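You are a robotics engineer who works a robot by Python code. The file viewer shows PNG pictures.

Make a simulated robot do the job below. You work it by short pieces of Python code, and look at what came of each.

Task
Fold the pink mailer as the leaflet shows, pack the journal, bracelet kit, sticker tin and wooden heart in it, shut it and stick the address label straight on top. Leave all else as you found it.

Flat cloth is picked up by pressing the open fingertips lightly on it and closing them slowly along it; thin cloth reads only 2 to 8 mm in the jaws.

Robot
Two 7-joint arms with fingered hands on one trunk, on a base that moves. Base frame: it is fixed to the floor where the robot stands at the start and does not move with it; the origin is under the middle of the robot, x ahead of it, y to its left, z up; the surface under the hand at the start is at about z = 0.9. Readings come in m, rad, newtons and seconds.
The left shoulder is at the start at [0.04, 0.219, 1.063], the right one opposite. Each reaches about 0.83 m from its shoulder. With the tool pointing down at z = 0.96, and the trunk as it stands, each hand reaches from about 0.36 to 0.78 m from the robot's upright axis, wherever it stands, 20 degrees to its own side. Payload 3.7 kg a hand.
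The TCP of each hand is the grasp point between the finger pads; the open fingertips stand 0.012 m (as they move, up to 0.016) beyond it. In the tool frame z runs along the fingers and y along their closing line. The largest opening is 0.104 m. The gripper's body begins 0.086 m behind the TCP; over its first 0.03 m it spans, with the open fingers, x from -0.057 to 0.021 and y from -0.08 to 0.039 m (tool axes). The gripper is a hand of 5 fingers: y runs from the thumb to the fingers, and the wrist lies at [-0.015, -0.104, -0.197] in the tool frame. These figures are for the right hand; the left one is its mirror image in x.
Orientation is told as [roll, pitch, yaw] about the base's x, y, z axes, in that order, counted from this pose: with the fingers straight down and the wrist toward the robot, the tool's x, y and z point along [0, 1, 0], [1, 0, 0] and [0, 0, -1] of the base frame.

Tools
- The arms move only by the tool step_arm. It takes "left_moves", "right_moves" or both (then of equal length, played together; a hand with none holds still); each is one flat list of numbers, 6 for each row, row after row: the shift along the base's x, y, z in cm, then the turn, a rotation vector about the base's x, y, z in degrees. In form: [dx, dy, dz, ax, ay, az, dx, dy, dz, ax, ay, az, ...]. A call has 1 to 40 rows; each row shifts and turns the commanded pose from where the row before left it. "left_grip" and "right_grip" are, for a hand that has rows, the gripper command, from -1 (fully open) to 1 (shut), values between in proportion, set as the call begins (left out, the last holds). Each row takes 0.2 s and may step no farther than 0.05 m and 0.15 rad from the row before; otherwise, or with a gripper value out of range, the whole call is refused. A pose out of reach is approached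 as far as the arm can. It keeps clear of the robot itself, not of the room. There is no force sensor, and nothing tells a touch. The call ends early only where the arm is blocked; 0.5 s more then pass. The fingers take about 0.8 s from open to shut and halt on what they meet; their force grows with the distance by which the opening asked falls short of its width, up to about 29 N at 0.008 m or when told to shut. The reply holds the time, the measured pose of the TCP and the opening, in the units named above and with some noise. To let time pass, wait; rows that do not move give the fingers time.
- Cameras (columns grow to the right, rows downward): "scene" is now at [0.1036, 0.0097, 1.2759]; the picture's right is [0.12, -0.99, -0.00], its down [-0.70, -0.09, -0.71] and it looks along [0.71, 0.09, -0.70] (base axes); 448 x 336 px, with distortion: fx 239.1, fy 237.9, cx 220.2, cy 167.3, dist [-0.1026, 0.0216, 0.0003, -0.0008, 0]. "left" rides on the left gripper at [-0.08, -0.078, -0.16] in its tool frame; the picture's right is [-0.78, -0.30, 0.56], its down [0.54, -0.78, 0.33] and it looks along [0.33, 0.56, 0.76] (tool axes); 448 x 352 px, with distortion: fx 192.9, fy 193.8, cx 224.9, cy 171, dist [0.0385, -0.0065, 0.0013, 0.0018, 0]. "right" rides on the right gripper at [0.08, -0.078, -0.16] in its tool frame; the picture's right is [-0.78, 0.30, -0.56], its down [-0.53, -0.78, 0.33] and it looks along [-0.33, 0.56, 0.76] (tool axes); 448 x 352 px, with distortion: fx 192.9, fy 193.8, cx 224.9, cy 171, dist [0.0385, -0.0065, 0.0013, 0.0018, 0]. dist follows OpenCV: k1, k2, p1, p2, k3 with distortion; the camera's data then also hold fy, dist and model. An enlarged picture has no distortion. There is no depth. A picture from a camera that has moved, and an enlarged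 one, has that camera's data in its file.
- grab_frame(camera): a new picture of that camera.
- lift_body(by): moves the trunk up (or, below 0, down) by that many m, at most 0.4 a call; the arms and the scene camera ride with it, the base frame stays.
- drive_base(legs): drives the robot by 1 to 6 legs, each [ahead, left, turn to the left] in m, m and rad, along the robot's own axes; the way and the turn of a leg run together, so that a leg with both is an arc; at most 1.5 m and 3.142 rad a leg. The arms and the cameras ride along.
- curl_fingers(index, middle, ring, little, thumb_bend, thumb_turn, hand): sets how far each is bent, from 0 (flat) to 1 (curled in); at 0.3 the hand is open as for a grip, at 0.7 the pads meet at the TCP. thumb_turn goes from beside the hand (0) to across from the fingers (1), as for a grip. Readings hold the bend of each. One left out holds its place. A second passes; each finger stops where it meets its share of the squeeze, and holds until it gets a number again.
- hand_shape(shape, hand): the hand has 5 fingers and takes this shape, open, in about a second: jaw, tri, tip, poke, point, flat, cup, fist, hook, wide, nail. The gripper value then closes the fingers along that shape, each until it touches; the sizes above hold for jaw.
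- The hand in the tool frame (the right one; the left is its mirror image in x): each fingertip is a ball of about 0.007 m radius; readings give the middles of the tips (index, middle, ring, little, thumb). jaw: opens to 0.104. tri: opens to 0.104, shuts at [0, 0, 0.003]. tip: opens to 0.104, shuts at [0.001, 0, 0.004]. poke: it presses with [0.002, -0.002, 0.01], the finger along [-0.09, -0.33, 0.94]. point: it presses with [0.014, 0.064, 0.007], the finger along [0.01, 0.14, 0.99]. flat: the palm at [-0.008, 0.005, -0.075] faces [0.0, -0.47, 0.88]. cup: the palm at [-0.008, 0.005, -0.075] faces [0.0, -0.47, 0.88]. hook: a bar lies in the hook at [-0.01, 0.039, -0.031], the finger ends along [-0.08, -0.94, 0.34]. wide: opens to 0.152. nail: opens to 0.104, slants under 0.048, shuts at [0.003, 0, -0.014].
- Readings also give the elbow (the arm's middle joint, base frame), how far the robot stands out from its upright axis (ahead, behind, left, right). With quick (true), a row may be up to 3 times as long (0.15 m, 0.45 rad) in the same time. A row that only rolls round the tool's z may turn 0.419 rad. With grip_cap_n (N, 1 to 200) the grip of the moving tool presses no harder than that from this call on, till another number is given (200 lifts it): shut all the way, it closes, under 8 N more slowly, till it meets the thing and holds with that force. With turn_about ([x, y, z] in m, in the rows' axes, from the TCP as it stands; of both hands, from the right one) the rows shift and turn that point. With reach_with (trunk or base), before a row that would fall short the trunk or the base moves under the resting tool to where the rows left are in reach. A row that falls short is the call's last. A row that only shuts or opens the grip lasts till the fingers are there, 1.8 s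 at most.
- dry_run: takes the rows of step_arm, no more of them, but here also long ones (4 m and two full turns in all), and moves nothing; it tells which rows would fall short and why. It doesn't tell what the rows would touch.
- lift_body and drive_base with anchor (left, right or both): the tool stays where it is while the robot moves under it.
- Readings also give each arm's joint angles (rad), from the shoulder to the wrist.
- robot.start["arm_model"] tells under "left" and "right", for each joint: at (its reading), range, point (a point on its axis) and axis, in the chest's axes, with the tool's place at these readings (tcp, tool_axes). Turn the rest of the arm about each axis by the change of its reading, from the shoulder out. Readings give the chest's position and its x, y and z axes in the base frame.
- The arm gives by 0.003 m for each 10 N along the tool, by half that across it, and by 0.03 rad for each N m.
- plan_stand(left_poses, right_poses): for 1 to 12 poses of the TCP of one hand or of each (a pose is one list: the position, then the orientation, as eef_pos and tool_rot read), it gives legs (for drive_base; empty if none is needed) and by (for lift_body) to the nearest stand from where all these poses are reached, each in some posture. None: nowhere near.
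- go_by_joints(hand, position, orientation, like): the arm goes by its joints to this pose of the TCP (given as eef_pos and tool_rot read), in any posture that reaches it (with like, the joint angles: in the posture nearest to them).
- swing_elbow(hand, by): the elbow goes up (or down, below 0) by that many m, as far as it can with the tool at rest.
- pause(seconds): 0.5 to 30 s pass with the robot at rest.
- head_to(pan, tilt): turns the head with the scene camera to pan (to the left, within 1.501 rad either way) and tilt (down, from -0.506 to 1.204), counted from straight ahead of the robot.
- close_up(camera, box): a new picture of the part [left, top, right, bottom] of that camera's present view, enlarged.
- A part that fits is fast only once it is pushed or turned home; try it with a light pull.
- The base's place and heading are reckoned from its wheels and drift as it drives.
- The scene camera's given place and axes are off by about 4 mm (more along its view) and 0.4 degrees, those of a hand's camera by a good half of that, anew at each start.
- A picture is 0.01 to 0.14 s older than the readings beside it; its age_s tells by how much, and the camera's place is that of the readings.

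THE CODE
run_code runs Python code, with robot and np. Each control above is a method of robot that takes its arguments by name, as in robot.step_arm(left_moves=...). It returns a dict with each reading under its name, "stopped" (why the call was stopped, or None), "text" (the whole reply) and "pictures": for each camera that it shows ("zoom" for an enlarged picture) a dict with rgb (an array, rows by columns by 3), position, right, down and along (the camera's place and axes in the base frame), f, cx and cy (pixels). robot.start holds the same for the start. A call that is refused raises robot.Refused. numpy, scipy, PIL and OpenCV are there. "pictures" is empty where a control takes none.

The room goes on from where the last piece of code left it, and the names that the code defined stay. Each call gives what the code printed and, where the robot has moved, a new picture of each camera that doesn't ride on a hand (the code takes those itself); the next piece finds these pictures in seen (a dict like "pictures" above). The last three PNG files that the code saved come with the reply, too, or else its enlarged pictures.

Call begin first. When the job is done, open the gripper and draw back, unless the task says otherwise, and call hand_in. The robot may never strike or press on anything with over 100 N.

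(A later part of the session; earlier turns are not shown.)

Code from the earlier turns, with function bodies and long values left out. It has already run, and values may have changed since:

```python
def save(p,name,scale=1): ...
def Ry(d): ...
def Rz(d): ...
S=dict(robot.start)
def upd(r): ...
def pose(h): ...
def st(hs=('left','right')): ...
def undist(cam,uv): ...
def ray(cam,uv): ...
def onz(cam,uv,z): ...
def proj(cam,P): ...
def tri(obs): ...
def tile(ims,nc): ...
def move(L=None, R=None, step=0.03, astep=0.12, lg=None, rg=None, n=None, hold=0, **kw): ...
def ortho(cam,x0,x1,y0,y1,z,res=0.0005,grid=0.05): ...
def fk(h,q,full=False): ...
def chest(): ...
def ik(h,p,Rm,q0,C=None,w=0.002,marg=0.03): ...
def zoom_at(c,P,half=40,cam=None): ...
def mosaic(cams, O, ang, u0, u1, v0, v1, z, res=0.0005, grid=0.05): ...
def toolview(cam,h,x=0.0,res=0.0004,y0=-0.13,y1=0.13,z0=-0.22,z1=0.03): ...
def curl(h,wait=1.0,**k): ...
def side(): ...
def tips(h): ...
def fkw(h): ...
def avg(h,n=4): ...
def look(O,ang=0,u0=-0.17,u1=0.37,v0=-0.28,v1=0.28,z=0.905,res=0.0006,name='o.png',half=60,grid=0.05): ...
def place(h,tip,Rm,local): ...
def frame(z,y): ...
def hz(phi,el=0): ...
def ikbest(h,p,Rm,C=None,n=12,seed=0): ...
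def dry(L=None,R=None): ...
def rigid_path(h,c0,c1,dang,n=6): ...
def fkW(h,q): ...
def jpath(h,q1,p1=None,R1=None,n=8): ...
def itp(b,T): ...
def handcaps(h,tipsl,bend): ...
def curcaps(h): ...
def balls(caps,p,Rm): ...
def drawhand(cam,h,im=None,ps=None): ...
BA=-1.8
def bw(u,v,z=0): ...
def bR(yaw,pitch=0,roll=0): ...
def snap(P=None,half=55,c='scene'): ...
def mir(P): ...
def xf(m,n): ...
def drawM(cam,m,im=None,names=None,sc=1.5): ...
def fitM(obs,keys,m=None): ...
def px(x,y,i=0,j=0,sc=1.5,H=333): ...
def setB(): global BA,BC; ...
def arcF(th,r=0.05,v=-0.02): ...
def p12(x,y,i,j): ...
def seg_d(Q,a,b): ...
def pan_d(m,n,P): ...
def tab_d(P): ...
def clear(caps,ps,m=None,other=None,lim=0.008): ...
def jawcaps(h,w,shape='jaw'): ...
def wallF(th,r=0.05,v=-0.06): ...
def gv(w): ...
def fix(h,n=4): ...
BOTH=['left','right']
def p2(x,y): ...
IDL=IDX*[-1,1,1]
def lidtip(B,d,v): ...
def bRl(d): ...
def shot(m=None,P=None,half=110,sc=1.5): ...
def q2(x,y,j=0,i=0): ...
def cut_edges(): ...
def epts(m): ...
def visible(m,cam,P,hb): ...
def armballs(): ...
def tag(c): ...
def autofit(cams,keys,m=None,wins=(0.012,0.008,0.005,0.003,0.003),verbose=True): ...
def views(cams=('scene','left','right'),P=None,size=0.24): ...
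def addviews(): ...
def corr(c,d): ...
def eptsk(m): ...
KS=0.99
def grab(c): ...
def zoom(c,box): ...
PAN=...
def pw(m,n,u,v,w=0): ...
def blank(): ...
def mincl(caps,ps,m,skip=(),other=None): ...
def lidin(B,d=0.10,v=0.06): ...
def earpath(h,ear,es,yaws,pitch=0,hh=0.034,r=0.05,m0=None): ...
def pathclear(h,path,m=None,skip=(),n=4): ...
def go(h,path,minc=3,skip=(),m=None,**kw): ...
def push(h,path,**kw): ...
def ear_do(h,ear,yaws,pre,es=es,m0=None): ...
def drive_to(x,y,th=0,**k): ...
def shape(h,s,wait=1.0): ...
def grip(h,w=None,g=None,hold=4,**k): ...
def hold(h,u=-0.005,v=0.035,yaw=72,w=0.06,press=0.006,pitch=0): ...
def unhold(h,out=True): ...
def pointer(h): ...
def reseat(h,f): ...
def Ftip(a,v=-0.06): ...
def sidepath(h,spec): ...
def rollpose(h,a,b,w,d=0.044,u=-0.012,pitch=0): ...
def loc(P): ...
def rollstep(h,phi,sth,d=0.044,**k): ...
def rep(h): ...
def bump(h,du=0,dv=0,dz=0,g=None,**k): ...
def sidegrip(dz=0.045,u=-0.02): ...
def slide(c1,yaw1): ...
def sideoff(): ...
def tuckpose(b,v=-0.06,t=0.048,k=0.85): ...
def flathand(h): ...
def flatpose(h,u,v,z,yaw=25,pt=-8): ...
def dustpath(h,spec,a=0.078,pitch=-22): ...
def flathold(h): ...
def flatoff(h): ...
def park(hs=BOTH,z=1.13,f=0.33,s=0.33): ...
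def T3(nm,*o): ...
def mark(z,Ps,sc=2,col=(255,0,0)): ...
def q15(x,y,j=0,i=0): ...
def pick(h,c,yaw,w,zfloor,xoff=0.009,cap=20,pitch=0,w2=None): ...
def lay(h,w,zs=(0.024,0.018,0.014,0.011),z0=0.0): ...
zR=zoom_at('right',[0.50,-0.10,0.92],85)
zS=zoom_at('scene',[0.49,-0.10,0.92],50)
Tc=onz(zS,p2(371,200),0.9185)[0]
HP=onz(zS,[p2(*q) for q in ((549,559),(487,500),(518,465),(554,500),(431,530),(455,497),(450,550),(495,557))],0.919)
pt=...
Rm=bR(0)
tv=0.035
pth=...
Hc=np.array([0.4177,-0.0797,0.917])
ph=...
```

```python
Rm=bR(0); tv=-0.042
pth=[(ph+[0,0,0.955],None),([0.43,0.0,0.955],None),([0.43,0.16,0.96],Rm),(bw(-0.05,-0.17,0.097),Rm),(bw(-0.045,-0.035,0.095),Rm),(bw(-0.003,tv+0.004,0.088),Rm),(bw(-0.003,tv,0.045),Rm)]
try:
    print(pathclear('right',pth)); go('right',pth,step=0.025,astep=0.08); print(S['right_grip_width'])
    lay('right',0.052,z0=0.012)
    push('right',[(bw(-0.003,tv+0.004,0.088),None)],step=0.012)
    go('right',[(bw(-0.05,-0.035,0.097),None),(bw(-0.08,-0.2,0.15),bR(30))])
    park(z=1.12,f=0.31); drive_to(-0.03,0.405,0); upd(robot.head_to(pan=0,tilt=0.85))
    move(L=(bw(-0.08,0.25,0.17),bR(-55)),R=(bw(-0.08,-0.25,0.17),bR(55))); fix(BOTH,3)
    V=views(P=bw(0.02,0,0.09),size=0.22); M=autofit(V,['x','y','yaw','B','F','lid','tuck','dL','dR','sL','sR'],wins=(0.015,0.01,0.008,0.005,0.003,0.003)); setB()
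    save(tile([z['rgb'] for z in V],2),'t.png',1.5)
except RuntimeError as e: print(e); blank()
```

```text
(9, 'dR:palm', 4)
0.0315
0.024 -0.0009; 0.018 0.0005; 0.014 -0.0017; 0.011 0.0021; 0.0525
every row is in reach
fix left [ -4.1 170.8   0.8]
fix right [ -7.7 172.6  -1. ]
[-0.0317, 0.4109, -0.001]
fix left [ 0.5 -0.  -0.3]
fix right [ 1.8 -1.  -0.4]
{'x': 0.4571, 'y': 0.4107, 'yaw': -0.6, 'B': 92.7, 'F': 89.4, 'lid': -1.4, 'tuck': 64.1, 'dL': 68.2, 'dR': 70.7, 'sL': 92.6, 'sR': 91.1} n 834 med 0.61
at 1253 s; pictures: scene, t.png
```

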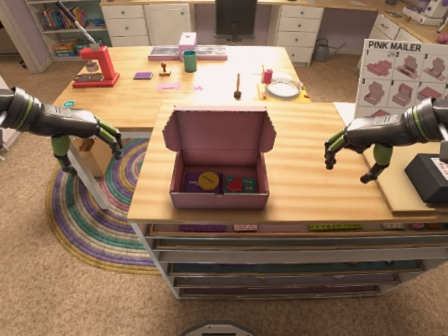

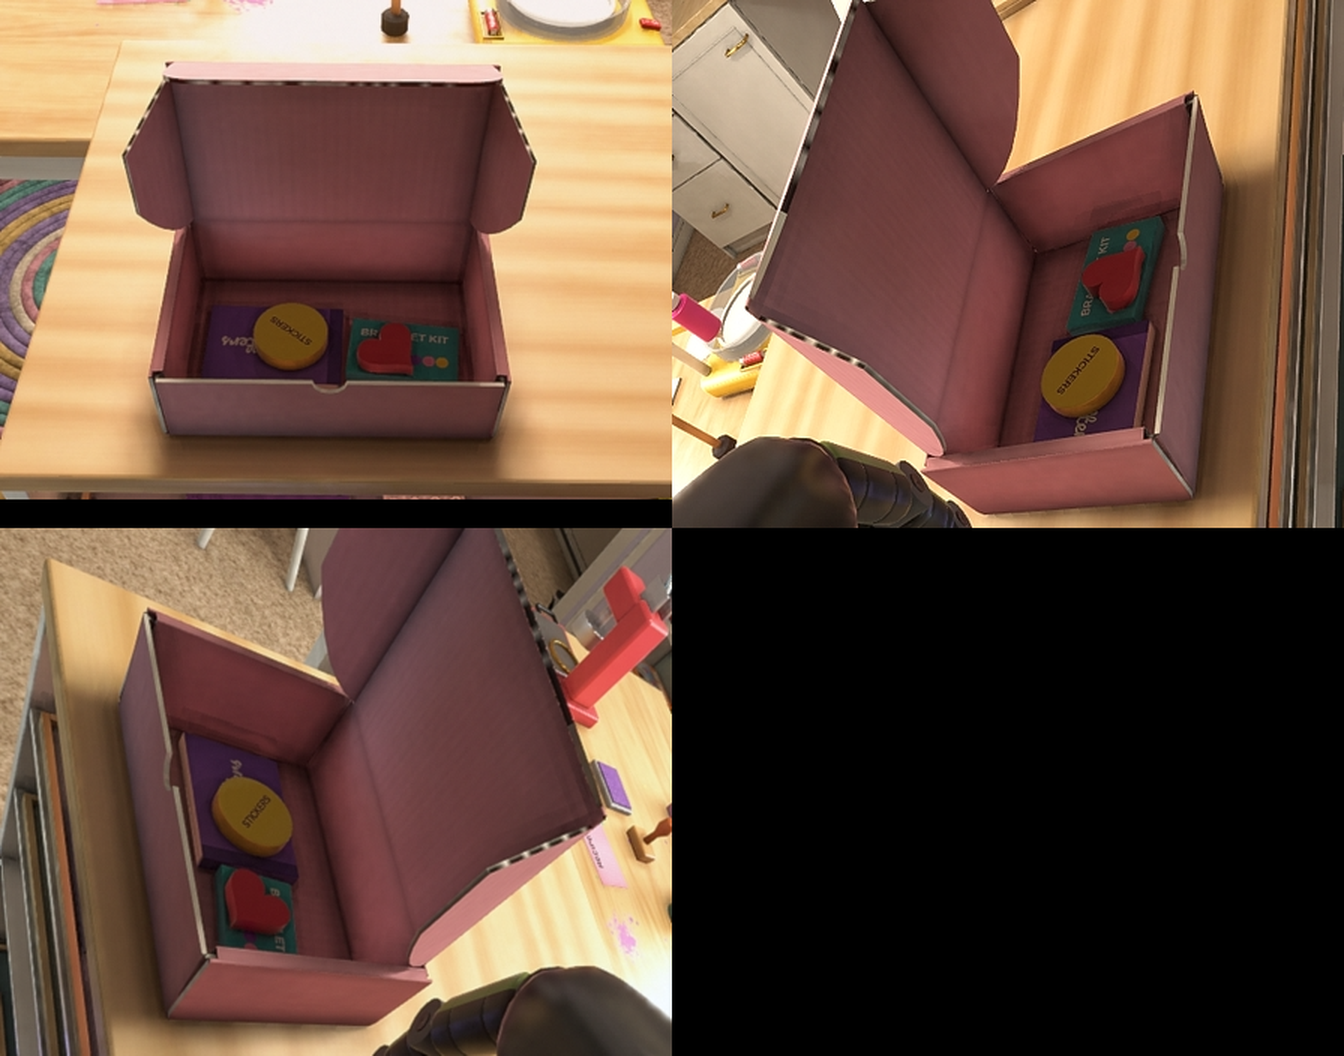

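```python
pointer('left'); shape('right','tip',0.5)
def lidm(lam,al=94,tk=68): return dict(M,lid=90+lam-M['B'],dL=al,dR=al,tuck=tk)
def corner(lam,al,gap=0.0):
    m=lidm(lam,al)
    th=pw(m,'dR',0.141+0.105,-(0.104+0.040),-0.0095); m2=lidm(lam)
    ix=pw(m2,'tuck',0.282+0.009,-0.068,-0.009-gap)
    return th,ix
th,ix=corner(1,94); D=np.linalg.norm(ix-th); print(loc(th),loc(ix),D)
grip('right',D-0.014,hold=6); TT=np.array(S['right_fingertips']); print(TT,np.linalg.norm(TT[0]-TT[4]),S['right_bend'])
def cpose(lam,al=94,gap=0.0,dout=0.0,k=0.6):
    th,ix=corner(lam,al,gap); th=th+Rz(BA)@[0,-dout,0]; ix=ix+Rz(BA)@[0,-dout,0]
    y=(ix-th)/np.linalg.norm(ix-th); zref=Rz(BA)@Ry(-k*lam)@np.array([0.42,0.53,-0.74]); z=zref-y*(zref@y); Rw=frame(z,y)
    yl=(TT[0]-TT[4])/np.linalg.norm(TT[0]-TT[4]); zl=np.array([0,0,1.]); Rl=frame(zl-yl*(zl@yl),yl)
    Rm=Rw@Rl.T; return (th-Rm@TT[4],Rm)
def gpose(lam,al=94,dout=0.0):
    return place('left',pw(lidm(lam,al),'dL',0.141+0.10,0.104+0.04,-0.0095)+Rz(BA)@[0,dout,0],bR(-70,-15),IDL)
LAM=[1,8,15,22,30,40,50,56]
for lam in LAM:
    m=lidm(lam); print(lam,mincl(curcaps('right'),cpose(lam),m,('dR:t4','tuck:t0','lid:t0')),mincl(curcaps('left'),gpose(lam),m,('dL:t0',)))
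pr=[cpose(1,dout=0.07,gap=0.015),cpose(1,dout=0.025,gap=0.012)]; pl=[gpose(1,dout=0.07),gpose(1,dout=0.025)]
print(pathclear('right',pr),pathclear('left',pl))
dry(R=pr+[cpose(l) for l in LAM]); dry(L=pl+[gpose(l) for l in LAM]); blank()
```

```text
[[-0.0127, 0.0973, -0.025], [0.0097, -0.0213, -0.0349], [0.0232, -0.0249, -0.0311], [0.0396, -0.0219, -0.0497], [-0.036, 0.0392, -0.0447]]
[ 0.0266 -0.1097  0.1717] [ 0.061  -0.0673  0.2196] 0.07264807610836481
[[-0.0002  0.0353  0.0037]
 [-0.0085 -0.0036 -0.0474]
 [-0.0256 -0.007  -0.056 ]
 [-0.0363 -0.0084 -0.0605]
 [ 0.0002 -0.0374  0.0028]] 0.07270667094565669 [0.47, 0.93, 0.95, 0.96, 0.47, 1.0]
1 (6, 'tuck:f0') (12, 'dL:f0')
8 (6, 'tuck:f0') (12, 'dL:f0')
15 (6, 'tuck:f0') (12, 'dL:f0')
22 (6, 'tuck:f0') (12, 'dL:f0')
30 (6, 'tuck:f0') (11, 'dL:f0')
40 (7, 'tuck:f0') (11, 'dL:f0')
50 (7, 'tuck:f0') (11, 'dL:f0')
56 (7, 'tuck:f0') (11, 'dL:f0')
(4, 'tuck:t0', 1) (4, 'dL:t0', 1)
every row is in reach
every row is in reach
at 1264 s; pictures: scene, b.png
```

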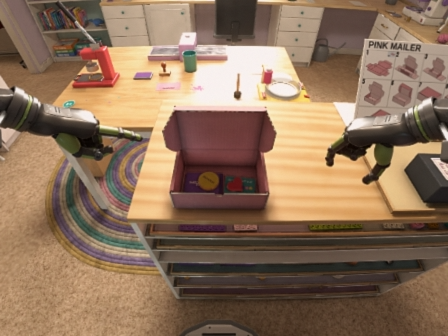

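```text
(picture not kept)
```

```python
def lidfit(m0,keys=('x','y','yaw','lid','dL','dR','tuck'),P=None,size=0.17,wins=(0.012,0.008,0.005,0.003,0.003)):
    V=views(P=bw(0.02,0,0.13) if P is None else P,size=size); m=autofit(V,list(keys),m0,wins=wins); print('lean',round(m['B']+m['lid']-90,1))
    save(tile([drawM(z,m,names=['lid','tuck','dL','dR','rL','rR','F']) for z in V],2),'t.png'); return m
try:
    go('right',pr); go('left',pl); fix(BOTH,3)
    move(L=gpose(1,dout=0.025),R=cpose(1,dout=0.025,gap=0.012),step=0.005)
    move(L=gpose(1),R=cpose(1,gap=0.003),step=0.004)
    m=lidfit(lidm(1,92,64))
except RuntimeError as e: print(e); blank()
```

```text
fix left [-0.2 -0.5  0.3]
fix right [-3.1  1.5 -0.4]
{'x': 0.4567, 'y': 0.4098, 'yaw': -0.1, 'lid': -1.1, 'dL': 91.6, 'dR': 91.4, 'tuck': 62.6} n 675 med 0.46
lean 1.7
at 1272 s; pictures: scene, t.png
```

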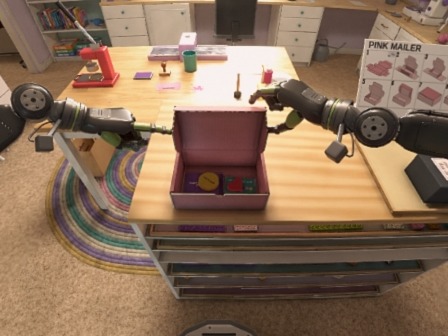

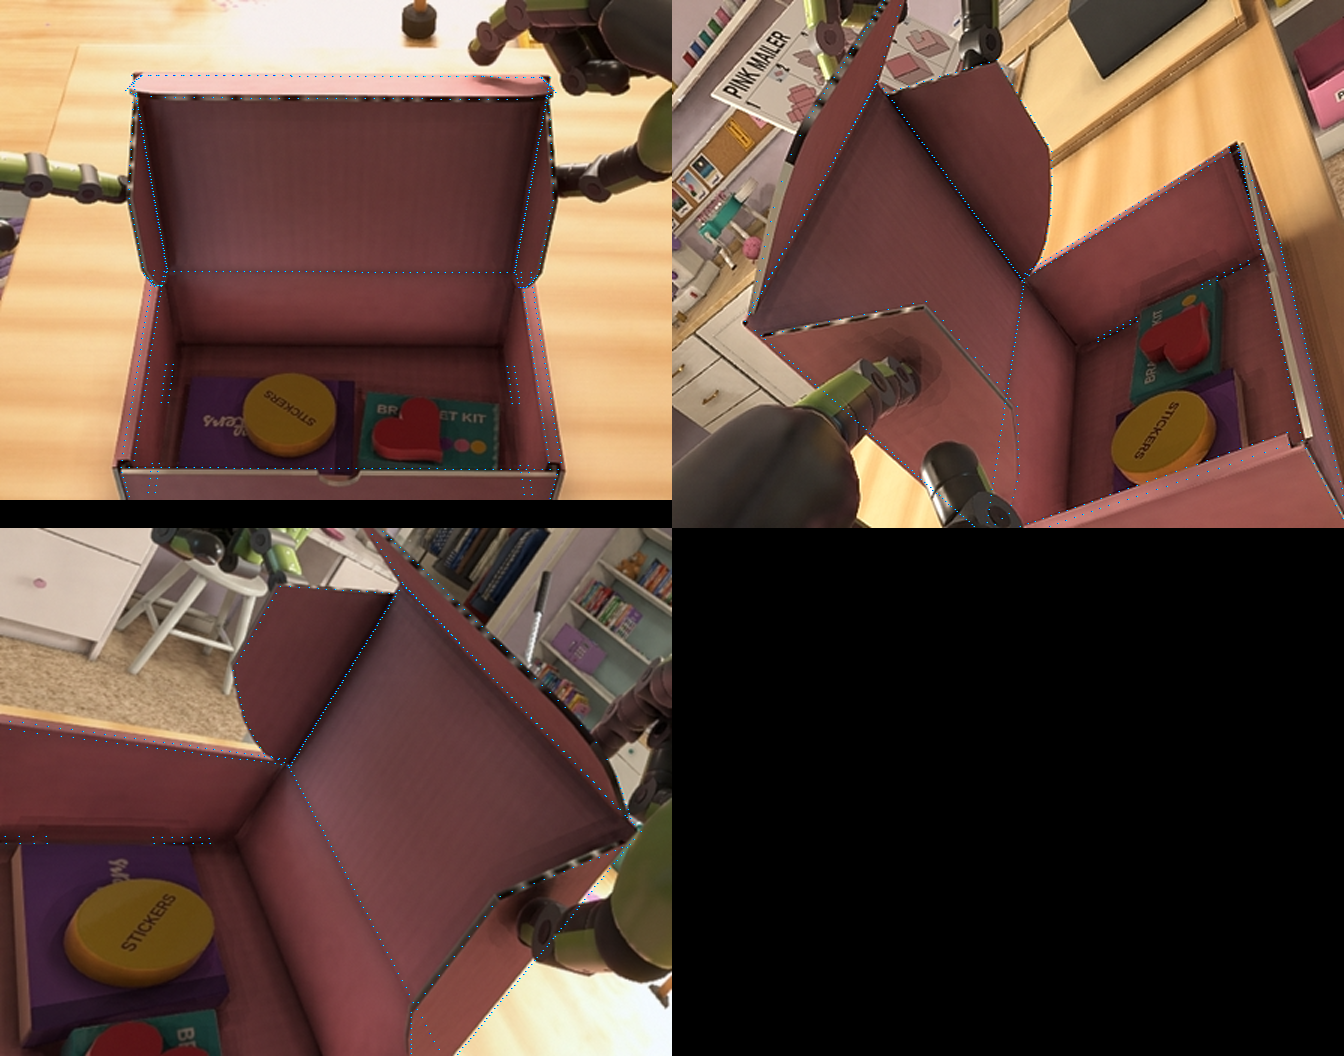

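```python
import inspect
print(M)
st()
```

```text
{'F': 89.40974478263894, 'B': 92.73259545764314, 'lid': -1.3722850590685538, 'tuck': 64.11708059317884, 'dL': 68.21303229541394, 'dR': 70.65271486788545, 'eFL': 90, 'eFR': 90, 'eBL': 90, 'eBR': 90, 'sL': 92.58388064499849, 'sR': 91.06747345017303, 'rL': 90, 'rR': 90, 'iL': 90, 'iR': 90, 'x': 0.45712074665139263, 'y': 0.41074244414169264, 'yaw': -0.5894739172114112, 'z': 0.9027, 'tp': 0.0, 'tr': 0.0}
left [0.4661 0.607  1.0195] [  0.  -15.1 -70.6] w 0.0475 elb [0.1733, 0.8907, 1.1399] q [1.075, 1.019, -0.991, 1.669, 1.944, -1.042, -0.801]
right [0.5007 0.3187 1.1008] [  0.5 -43.2  49.8] w 0.0588 elb [0.1919, -0.0664, 1.252] q [1.827, 1.007, -2.03, 1.97, 2.056, 0.115, -0.433]
t 1271.8 stopped None base [-0.0317, 0.4109, -0.001] chest [-0.0286, 0.4099, 1.2159]
at 1272 s; pictures: none, as the robot has not moved
```

```python
m=lidfit(lidm(1.5,91))
```

```text
{'x': 0.4567, 'y': 0.4097, 'yaw': -0.0, 'lid': -1.2, 'dL': 90.0, 'dR': 91.5, 'tuck': 62.7} n 683 med 0.46
lean 1.5
at 1272 s; pictures: t.png
```

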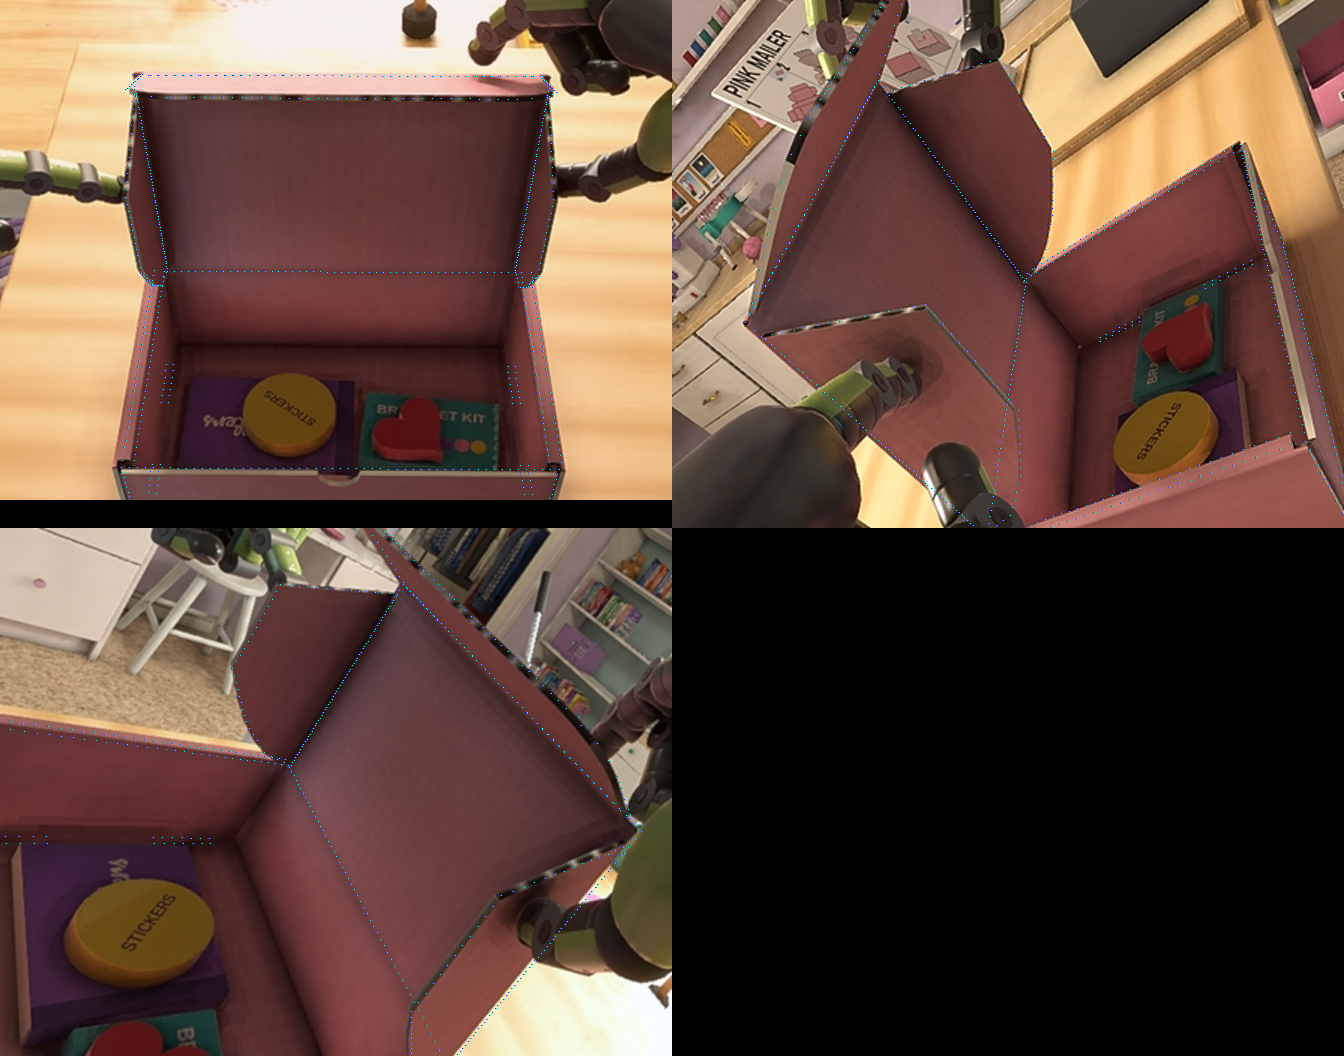

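```python
print(TT)
move(L=gpose(1,98),R=cpose(1,98,gap=0.003),step=0.003)
m=lidfit(lidm(1.5,94))
move(L=gpose(8,98),R=cpose(8,98,gap=0.0),step=0.005)
m=lidfit(lidm(7,94)); st()
```

```text
[[-0.0002  0.0353  0.0037]
 [-0.0085 -0.0036 -0.0474]
 [-0.0256 -0.007  -0.056 ]
 [-0.0363 -0.0084 -0.0605]
 [ 0.0002 -0.0374  0.0028]]
{'x': 0.4559, 'y': 0.4092, 'yaw': 0.3, 'lid': -1.6, 'dL': 98.4, 'dR': 95.7, 'tuck': 62.7} n 666 med 0.46
lean 1.2
{'x': 0.4548, 'y': 0.4099, 'yaw': 0.3, 'lid': 1.7, 'dL': 90.7, 'dR': 96.0, 'tuck': 62.5} n 642 med 0.47
lean 4.4
left [0.4547 0.6027 1.0135] [  0.  -15.1 -70.6] w 0.0452 elb [0.163, 0.896, 1.1399] q [1.045, 1.045, -0.991, 1.723, 1.934, -1.009, -0.787]
right [0.4858 0.323  1.0981] [ -5.  -47.4  54. ] w 0.0587 elb [0.182, -0.0711, 1.2451] q [1.778, 1.038, -2.042, 2.044, 2.037, 0.241, -0.543]
t 1274.6 stopped None base [-0.0317, 0.4109, -0.001] chest [-0.0291, 0.4106, 1.2175]
at 1275 s; pictures: scene, t.png
```

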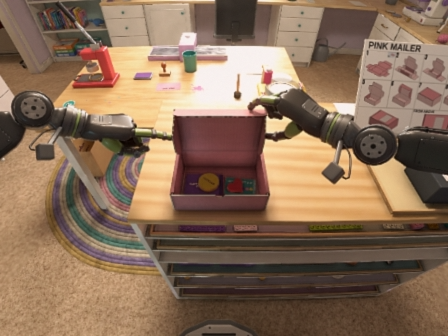

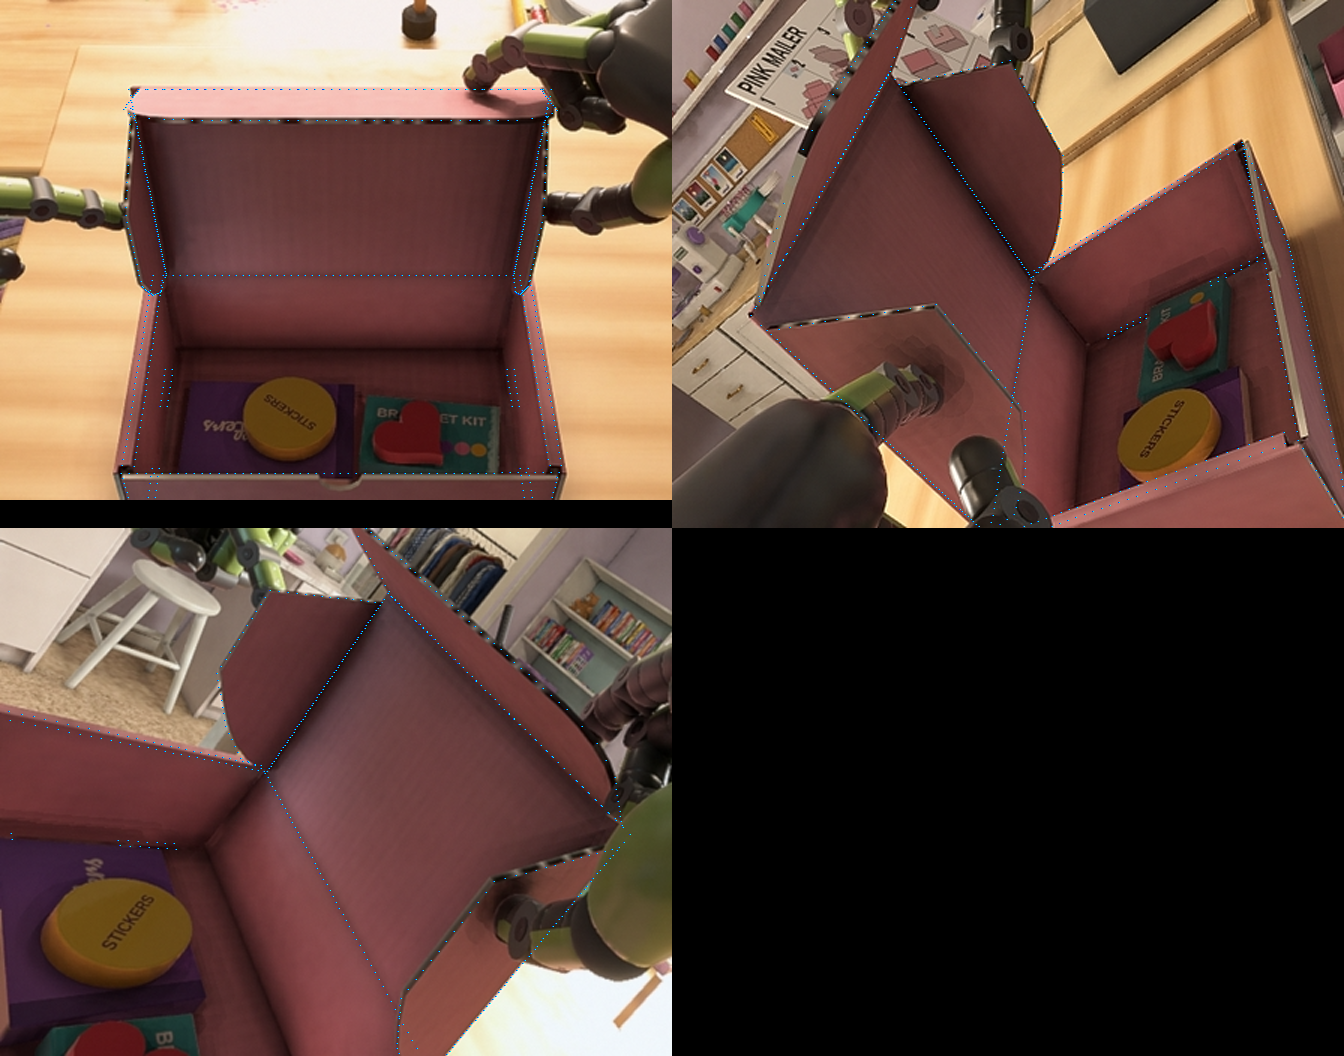

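```python
move(L=gpose(15,98),R=cpose(15,98,gap=0.0),step=0.005)
m=lidfit(dict(lidm(11,95,63),x=0.454),keys=('x','y','yaw','B','lid','dL','dR','tuck')); st()
```

```text
{'x': 0.4529, 'y': 0.4099, 'yaw': -0.4, 'B': 93.4, 'lid': 5.7, 'dL': 96.6, 'dR': 100.5, 'tuck': 72.2} n 639 med 0.71
lean 9.1
left [0.4437 0.6035 1.006 ] [ -0.1 -15.2 -70.7] w 0.0457 elb [0.1543, 0.8976, 1.1388] q [1.014, 1.072, -0.991, 1.765, 1.93, -0.981, -0.785]
right [0.4686 0.3234 1.0933] [-12.6 -50.8  61.2] w 0.0522 elb [0.1744, -0.0794, 1.2275] q [1.681, 1.084, -1.993, 2.087, 1.864, 0.309, -0.531]
t 1276.7 stopped None base [-0.0317, 0.4109, -0.001] chest [-0.0295, 0.411, 1.2175]
at 1277 s; pictures: scene, t.png
```

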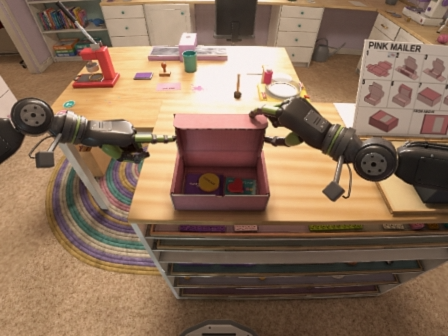

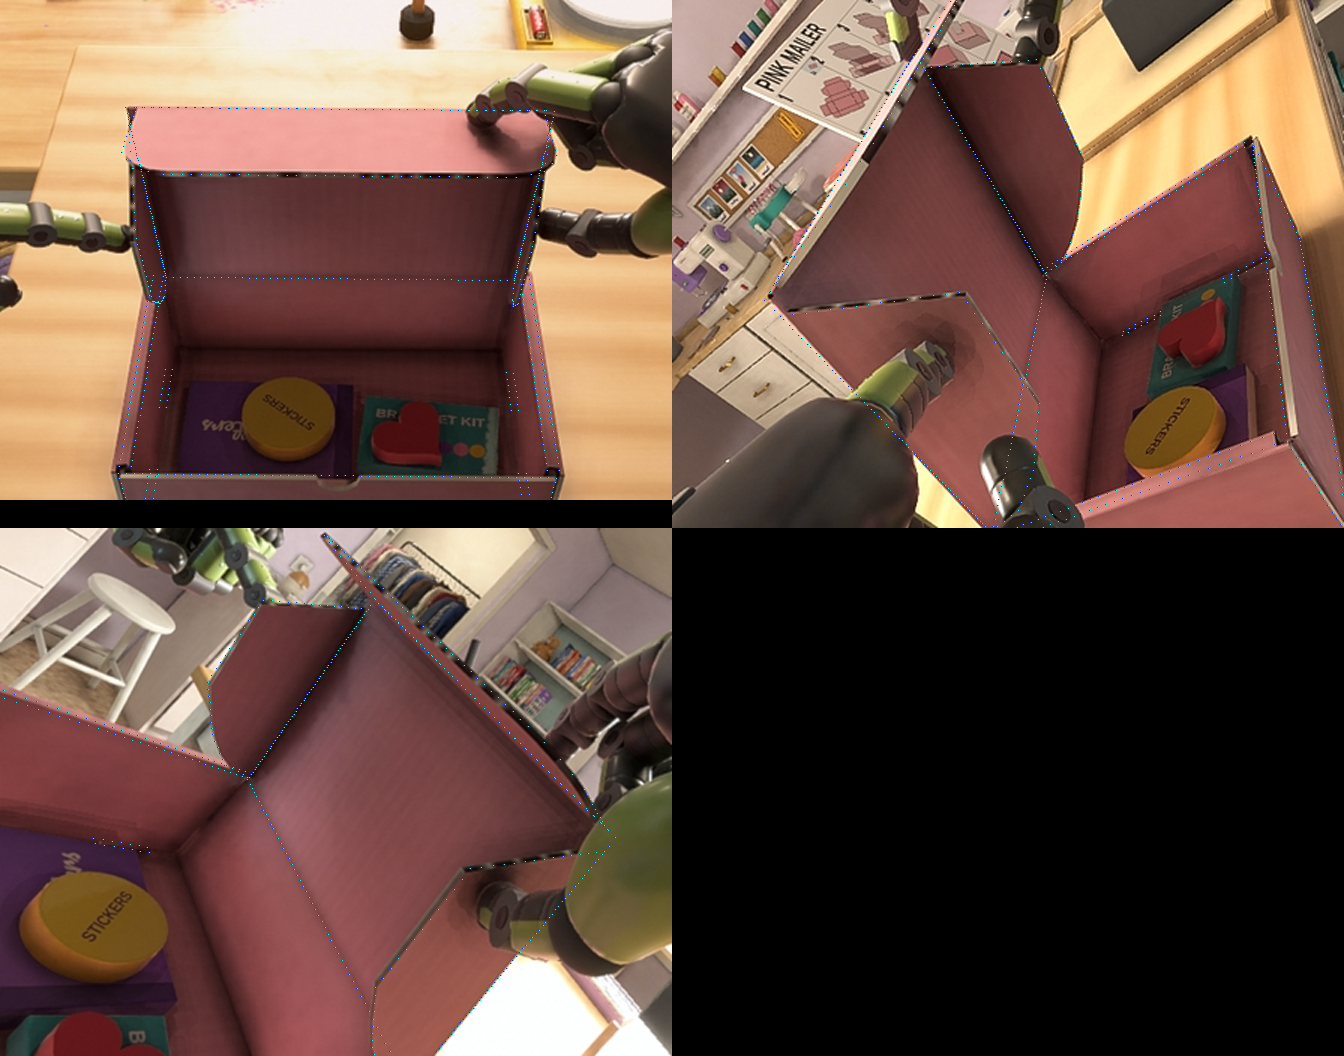

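```python
def onpanel(m,n,P):
    Rm,t=xf(m,n); q=Rm.T@(np.array(P)-t); return np.array([q[0]/KS,q[1]/KS,q[2]])
def tipsrep(m):
    tl=tips('left'); tr=tips('right')
    print('L idx on dL',(onpanel(m,'dL',tl[0])-[0.141,0.104,0]).round(4))
    print('R thumb on dR',(onpanel(m,'dR',tr[4])-[0.141,-0.104,0]).round(4))
    print('R idx on tuck',(onpanel(m,'tuck',tr[0])-[0.282,0,0]).round(4),'on lid',(onpanel(m,'lid',tr[0])-[0.141,0,0]).round(4))
tipsrep(m); print(S['right_fingertips']); print(S['left_fingertips']); print({k:v for k,v in S.items() if 'bend' in k or 'curl' in k})
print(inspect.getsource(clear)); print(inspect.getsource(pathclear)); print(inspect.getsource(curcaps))
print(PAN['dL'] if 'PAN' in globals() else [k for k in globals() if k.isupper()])
```

```text
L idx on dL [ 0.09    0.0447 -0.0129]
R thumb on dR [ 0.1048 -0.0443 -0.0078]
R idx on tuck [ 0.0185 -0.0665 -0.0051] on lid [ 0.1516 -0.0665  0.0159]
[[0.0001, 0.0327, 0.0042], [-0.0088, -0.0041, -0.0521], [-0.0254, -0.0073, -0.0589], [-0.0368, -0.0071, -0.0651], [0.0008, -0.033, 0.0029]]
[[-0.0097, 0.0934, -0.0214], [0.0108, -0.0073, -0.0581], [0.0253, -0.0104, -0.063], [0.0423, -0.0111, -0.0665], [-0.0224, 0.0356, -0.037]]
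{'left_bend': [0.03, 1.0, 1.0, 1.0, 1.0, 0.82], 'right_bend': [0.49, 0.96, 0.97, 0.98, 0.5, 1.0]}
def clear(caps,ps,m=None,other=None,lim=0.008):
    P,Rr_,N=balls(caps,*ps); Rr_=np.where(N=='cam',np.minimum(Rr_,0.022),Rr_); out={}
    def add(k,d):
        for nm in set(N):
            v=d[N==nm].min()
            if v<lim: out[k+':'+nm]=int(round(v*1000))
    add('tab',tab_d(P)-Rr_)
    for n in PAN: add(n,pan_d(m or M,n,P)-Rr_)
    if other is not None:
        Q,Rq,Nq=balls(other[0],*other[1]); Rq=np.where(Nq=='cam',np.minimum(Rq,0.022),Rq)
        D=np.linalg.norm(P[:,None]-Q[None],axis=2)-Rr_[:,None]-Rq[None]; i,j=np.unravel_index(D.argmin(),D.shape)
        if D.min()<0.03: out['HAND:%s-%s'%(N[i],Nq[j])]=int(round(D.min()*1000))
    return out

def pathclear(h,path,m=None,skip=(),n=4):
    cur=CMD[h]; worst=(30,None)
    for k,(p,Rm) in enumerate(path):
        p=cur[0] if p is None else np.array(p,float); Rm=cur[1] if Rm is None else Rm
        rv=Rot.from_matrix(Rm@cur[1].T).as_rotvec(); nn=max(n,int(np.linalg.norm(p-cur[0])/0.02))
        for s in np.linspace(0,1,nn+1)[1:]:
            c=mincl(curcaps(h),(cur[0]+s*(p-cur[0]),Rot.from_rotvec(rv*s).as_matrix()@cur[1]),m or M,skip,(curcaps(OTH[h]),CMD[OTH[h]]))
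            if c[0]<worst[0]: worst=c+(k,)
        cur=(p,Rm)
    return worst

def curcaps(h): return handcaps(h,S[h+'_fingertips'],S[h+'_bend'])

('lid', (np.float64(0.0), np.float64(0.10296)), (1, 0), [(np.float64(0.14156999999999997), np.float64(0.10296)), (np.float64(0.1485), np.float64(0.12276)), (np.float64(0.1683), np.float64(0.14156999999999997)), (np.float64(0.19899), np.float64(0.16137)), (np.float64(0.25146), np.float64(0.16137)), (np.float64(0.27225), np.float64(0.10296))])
at 1277 s; pictures: none, as the robot has not moved
```

```python
M.update(x=0.4535,y=0.4099,yaw=-0.2,B=93.0); setB()
def cpose2(lam,al=94,beta=60,gap=0.0,dout=0.0,k=0.6,s=0.108,d=0.036,vi=-0.072,zr=(0.42,0.53,-0.74)):
    # index round the crease: beta=0 straight behind the lid's end, 90 radially beyond it
    m_=lidm(lam,al)
    th=pw(m_,'dR',0.141+s,-(0.104+d),-0.0095)
    b=np.radians(beta); r=0.0095+gap
    ix=pw(m_,'lid',0.282+r*np.sin(b),vi,-r*np.cos(b)) if beta>=0 else pw(m_,'lid',0.282+beta*0.001,vi,-r)
    th=th+Rz(BA)@[0,-dout,0]; ix=ix+Rz(BA)@[0,-dout,0]
    y=(ix-th)/np.linalg.norm(ix-th); zref=Rz(BA)@Ry(-k*lam)@np.array(zr); z=zref-y*(zref@y); Rw=frame(z,y)
    yl=(TT[0]-TT[4])/np.linalg.norm(TT[0]-TT[4]); zl=np.array([0,0,1.]); Rl=frame(zl-yl*(zl@yl),yl)
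    Rm=Rw@Rl.T; cpose2.d=np.linalg.norm(ix-th)
    return (th-Rm@TT[4],Rm)
for beta in [60,30,0,-5]:
  for lam in [9,30,55]:
    ps=cpose2(lam,94,beta); print(beta,lam,round(cpose2.d,4),clear(handcaps('right',TT.tolist(),S['right_bend']),ps,lidm(lam,94,66),lim=0.008))
for beta in [30,0]:
    print(beta); dry(R=[cpose2(l,94,beta) for l in [9,15,22,30,40,50,56]])
```

```text
60 9 0.0696 {'lid:t0': 3, 'tuck:t0': 3, 'dR:t4': 0}
60 30 0.0696 {'lid:t0': 3, 'tuck:t0': 3, 'dR:t4': 0}
60 55 0.0696 {'lid:t0': 3, 'tuck:t0': 3, 'dR:t4': 0}
30 9 0.0698 {'lid:t0': 3, 'tuck:f1': 8, 'tuck:t0': 3, 'dR:t4': 0}
30 30 0.0698 {'lid:t0': 3, 'tuck:t0': 3, 'dR:t4': 0}
30 55 0.0698 {'lid:t0': 3, 'tuck:t0': 3, 'dR:t4': 0}
0 9 0.0682 {'lid:t0': 4, 'lid:f0': 7, 'tuck:t1': 8, 'tuck:f1': 7, 'tuck:t0': 4, 'tuck:f0': 6, 'dR:t4': 0}
0 30 0.0682 {'lid:t0': 4, 'lid:f0': 7, 'tuck:f1': 8, 'tuck:t0': 4, 'tuck:f0': 6, 'dR:t4': 0}
0 55 0.0682 {'lid:t0': 4, 'lid:f0': 7, 'tuck:t0': 4, 'tuck:f0': 7, 'dR:t4': 0}
-5 9 0.066 {'lid:t0': 4, 'lid:f0': 5, 'tuck:t1': 6, 'tuck:f1': 5, 'tuck:t0': 4, 'tuck:f0': 5, 'dR:t4': 0}
-5 30 0.066 {'lid:t0': 4, 'lid:f0': 5, 'tuck:t1': 7, 'tuck:f1': 6, 'tuck:t0': 5, 'tuck:f0': 5, 'dR:t4': 0}
-5 55 0.066 {'lid:f1': 8, 'lid:t0': 5, 'lid:f0': 6, 'tuck:f1': 7, 'tuck:t0': 5, 'tuck:f0': 6, 'dR:t4': 0}
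30
every row is in reach
0
every row is in reach
at 1278 s; pictures: scene
```

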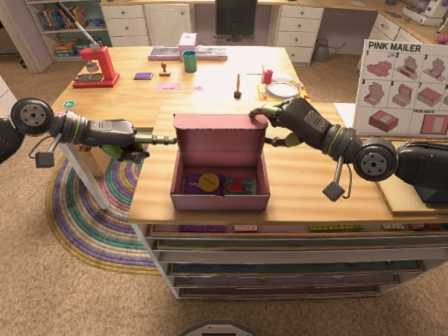

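```python
move(R=[cpose2(9,96,125,gap=0.006),cpose2(7,96,80,gap=0.006),cpose2(7,96,40,gap=0.005),cpose2(8,96,15,gap=0.003)],L=gpose(10,98),step=0.005,astep=0.05)
m=lidfit(dict(lidm(8,94,66)),keys=('x','y','yaw','lid','dL','dR','tuck')); tipsrep(m); print(S['right_fingertips'])
```

```text
err right [3.3 0.1 3.7] 0.2
{'x': 0.455, 'y': 0.4091, 'yaw': -0.1, 'lid': -2.2, 'dL': 97.7, 'dR': 93.5, 'tuck': 76.8} n 633 med 0.58
lean 0.8
L idx on dL [ 0.1028  0.0503 -0.0106]
R thumb on dR [ 0.1075 -0.0453 -0.0078]
R idx on tuck [ 0.0047 -0.0708 -0.0069] on lid [ 0.1488 -0.0708  0.0029]
[[-0.001, 0.0348, 0.004], [-0.0092, -0.0041, -0.0485], [-0.0257, -0.0074, -0.0565], [-0.0358, -0.0085, -0.0638], [-0.0016, -0.0351, 0.0027]]
at 1281 s; pictures: scene, t.png
```

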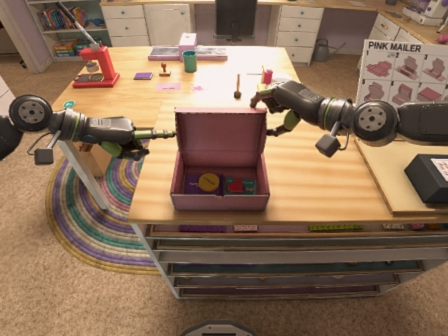

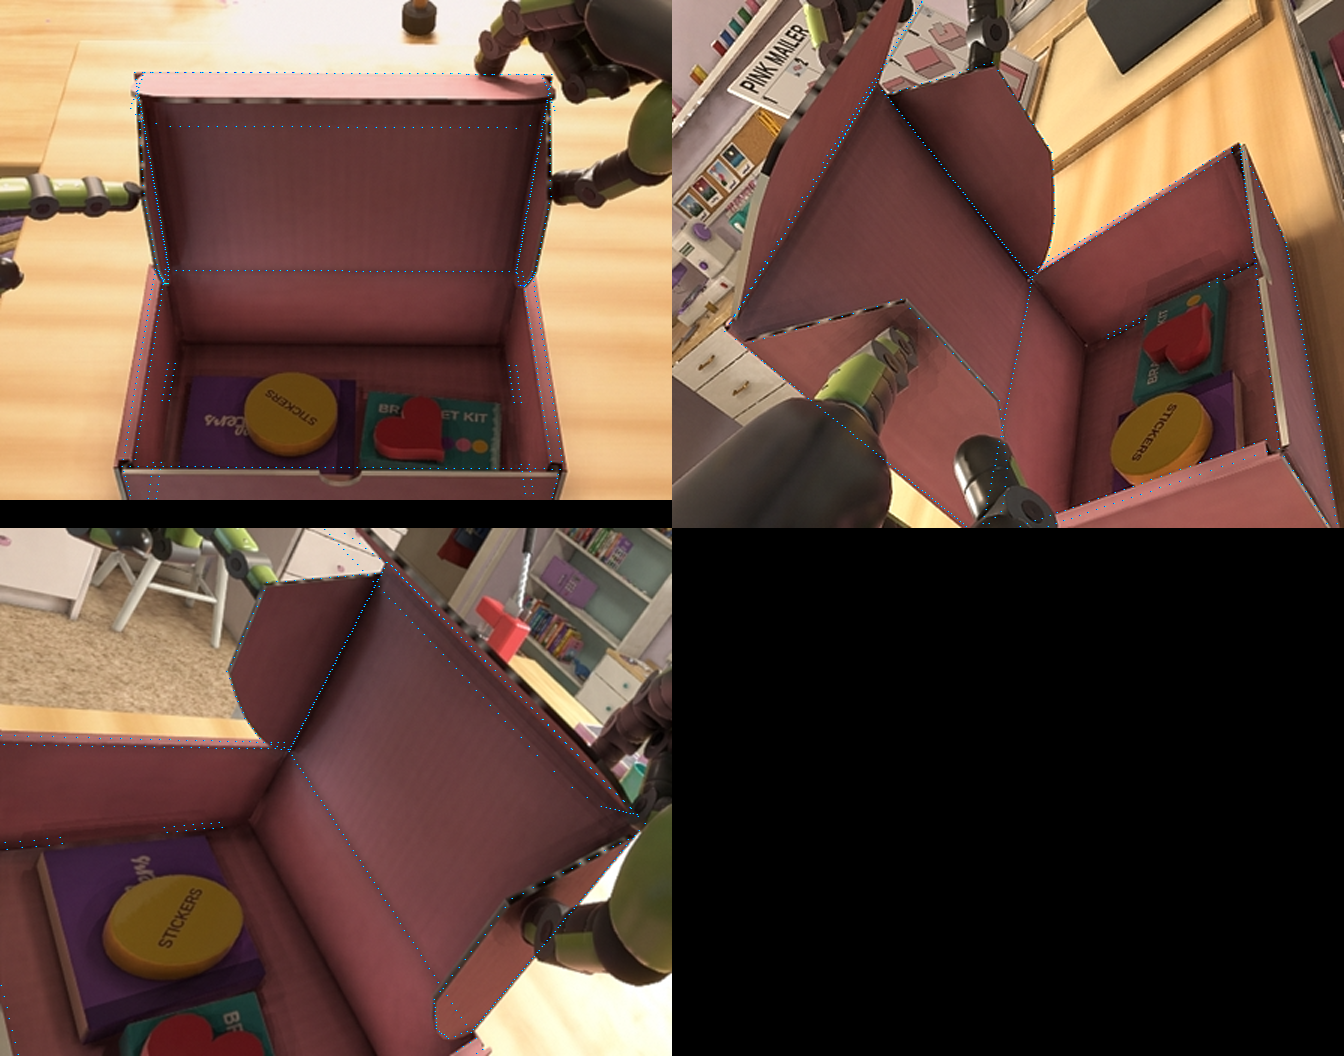

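```python
M.update(x=0.4553,y=0.4094,yaw=-0.1); setB()
move(R=[cpose2(1,96,85,gap=0.006),cpose2(0,96,45,gap=0.007),cpose2(0,96,10,gap=0.006),cpose2(0,96,-4,gap=0.003)],L=gpose(3,98),step=0.005,astep=0.05)
m=lidfit(dict(lidm(1,94,63)),keys=('x','y','yaw','lid','dL','dR','tuck')); tipsrep(m); print(S['right_fingertips'])
```

```text
{'x': 0.4583, 'y': 0.409, 'yaw': 0.4, 'lid': -3.7, 'dL': 95.7, 'dR': 93.0, 'tuck': 63.2} n 689 med 0.46
lean -0.7
L idx on dL [ 0.0958  0.0539 -0.0098]
R thumb on dR [ 0.1084 -0.0393 -0.0085]
R idx on tuck [-0.0127 -0.0705 -0.0046] on lid [ 0.1394 -0.0705 -0.0133]
[[-0.0007, 0.0355, 0.0052], [-0.0084, -0.0042, -0.047], [-0.0254, -0.0073, -0.0562], [-0.036, -0.0077, -0.0622], [0.0003, -0.0371, 0.0037]]
at 1284 s; pictures: scene, t.png
```

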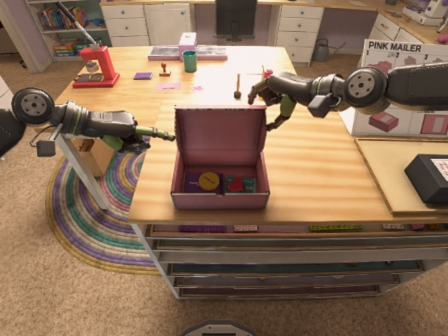

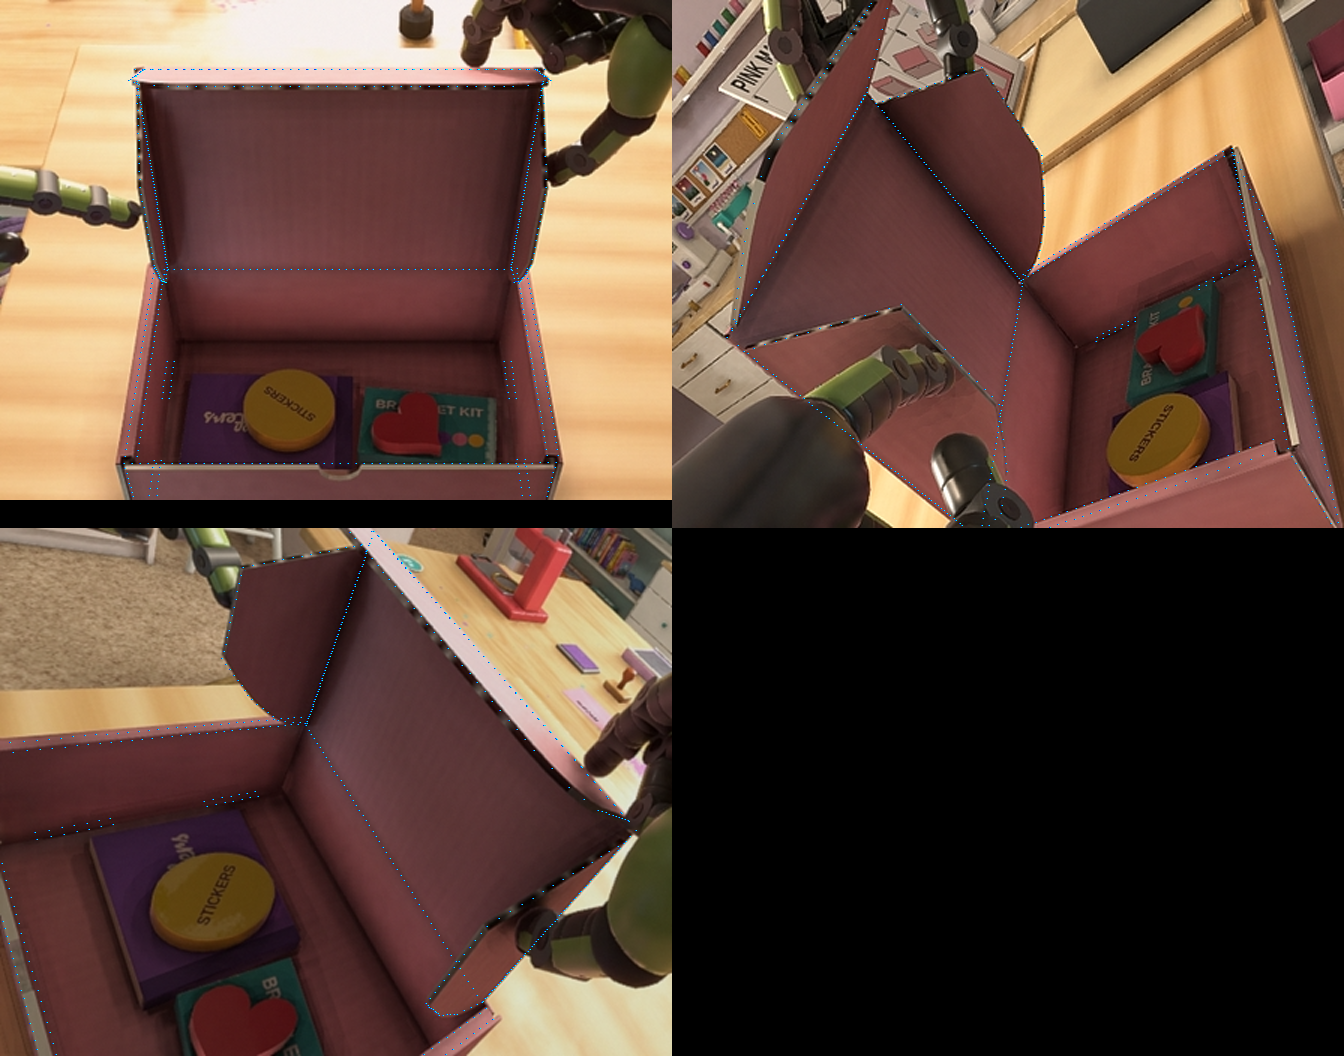

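```python
M.update(x=0.4572,y=0.4092,yaw=0.1); setB()
move(R=[cpose2(0,97,15,gap=0.001),cpose2(4,97,8),cpose2(9,97,-1),cpose2(16,97,-4)],L=[gpose(2,98),gpose(4,98),gpose(9,98),gpose(16,98)],step=0.005,astep=0.05)
m=lidfit(dict(lidm(14,94,63)),keys=('x','y','yaw','lid','dL','dR','tuck','tp')); tipsrep(m); print(S['right_fingertips'])
```

```text
{'x': 0.4573, 'y': 0.4091, 'yaw': -0.1, 'lid': 8.0, 'dL': 98.1, 'dR': 92.3, 'tuck': 63.3, 'tp': 0.5} n 663 med 0.46
lean 11.0
L idx on dL [ 0.0934  0.0439 -0.0128]
R thumb on dR [ 0.1072 -0.0449 -0.0079]
R idx on tuck [-0.0028 -0.0661 -0.006 ] on lid [ 0.1452 -0.0661 -0.0052]
[[0.0, 0.0384, 0.0044], [-0.0084, -0.0042, -0.047], [-0.0254, -0.0073, -0.0562], [-0.036, -0.0077, -0.0622], [0.0003, -0.0378, 0.0029]]
at 1287 s; pictures: scene, t.png
```

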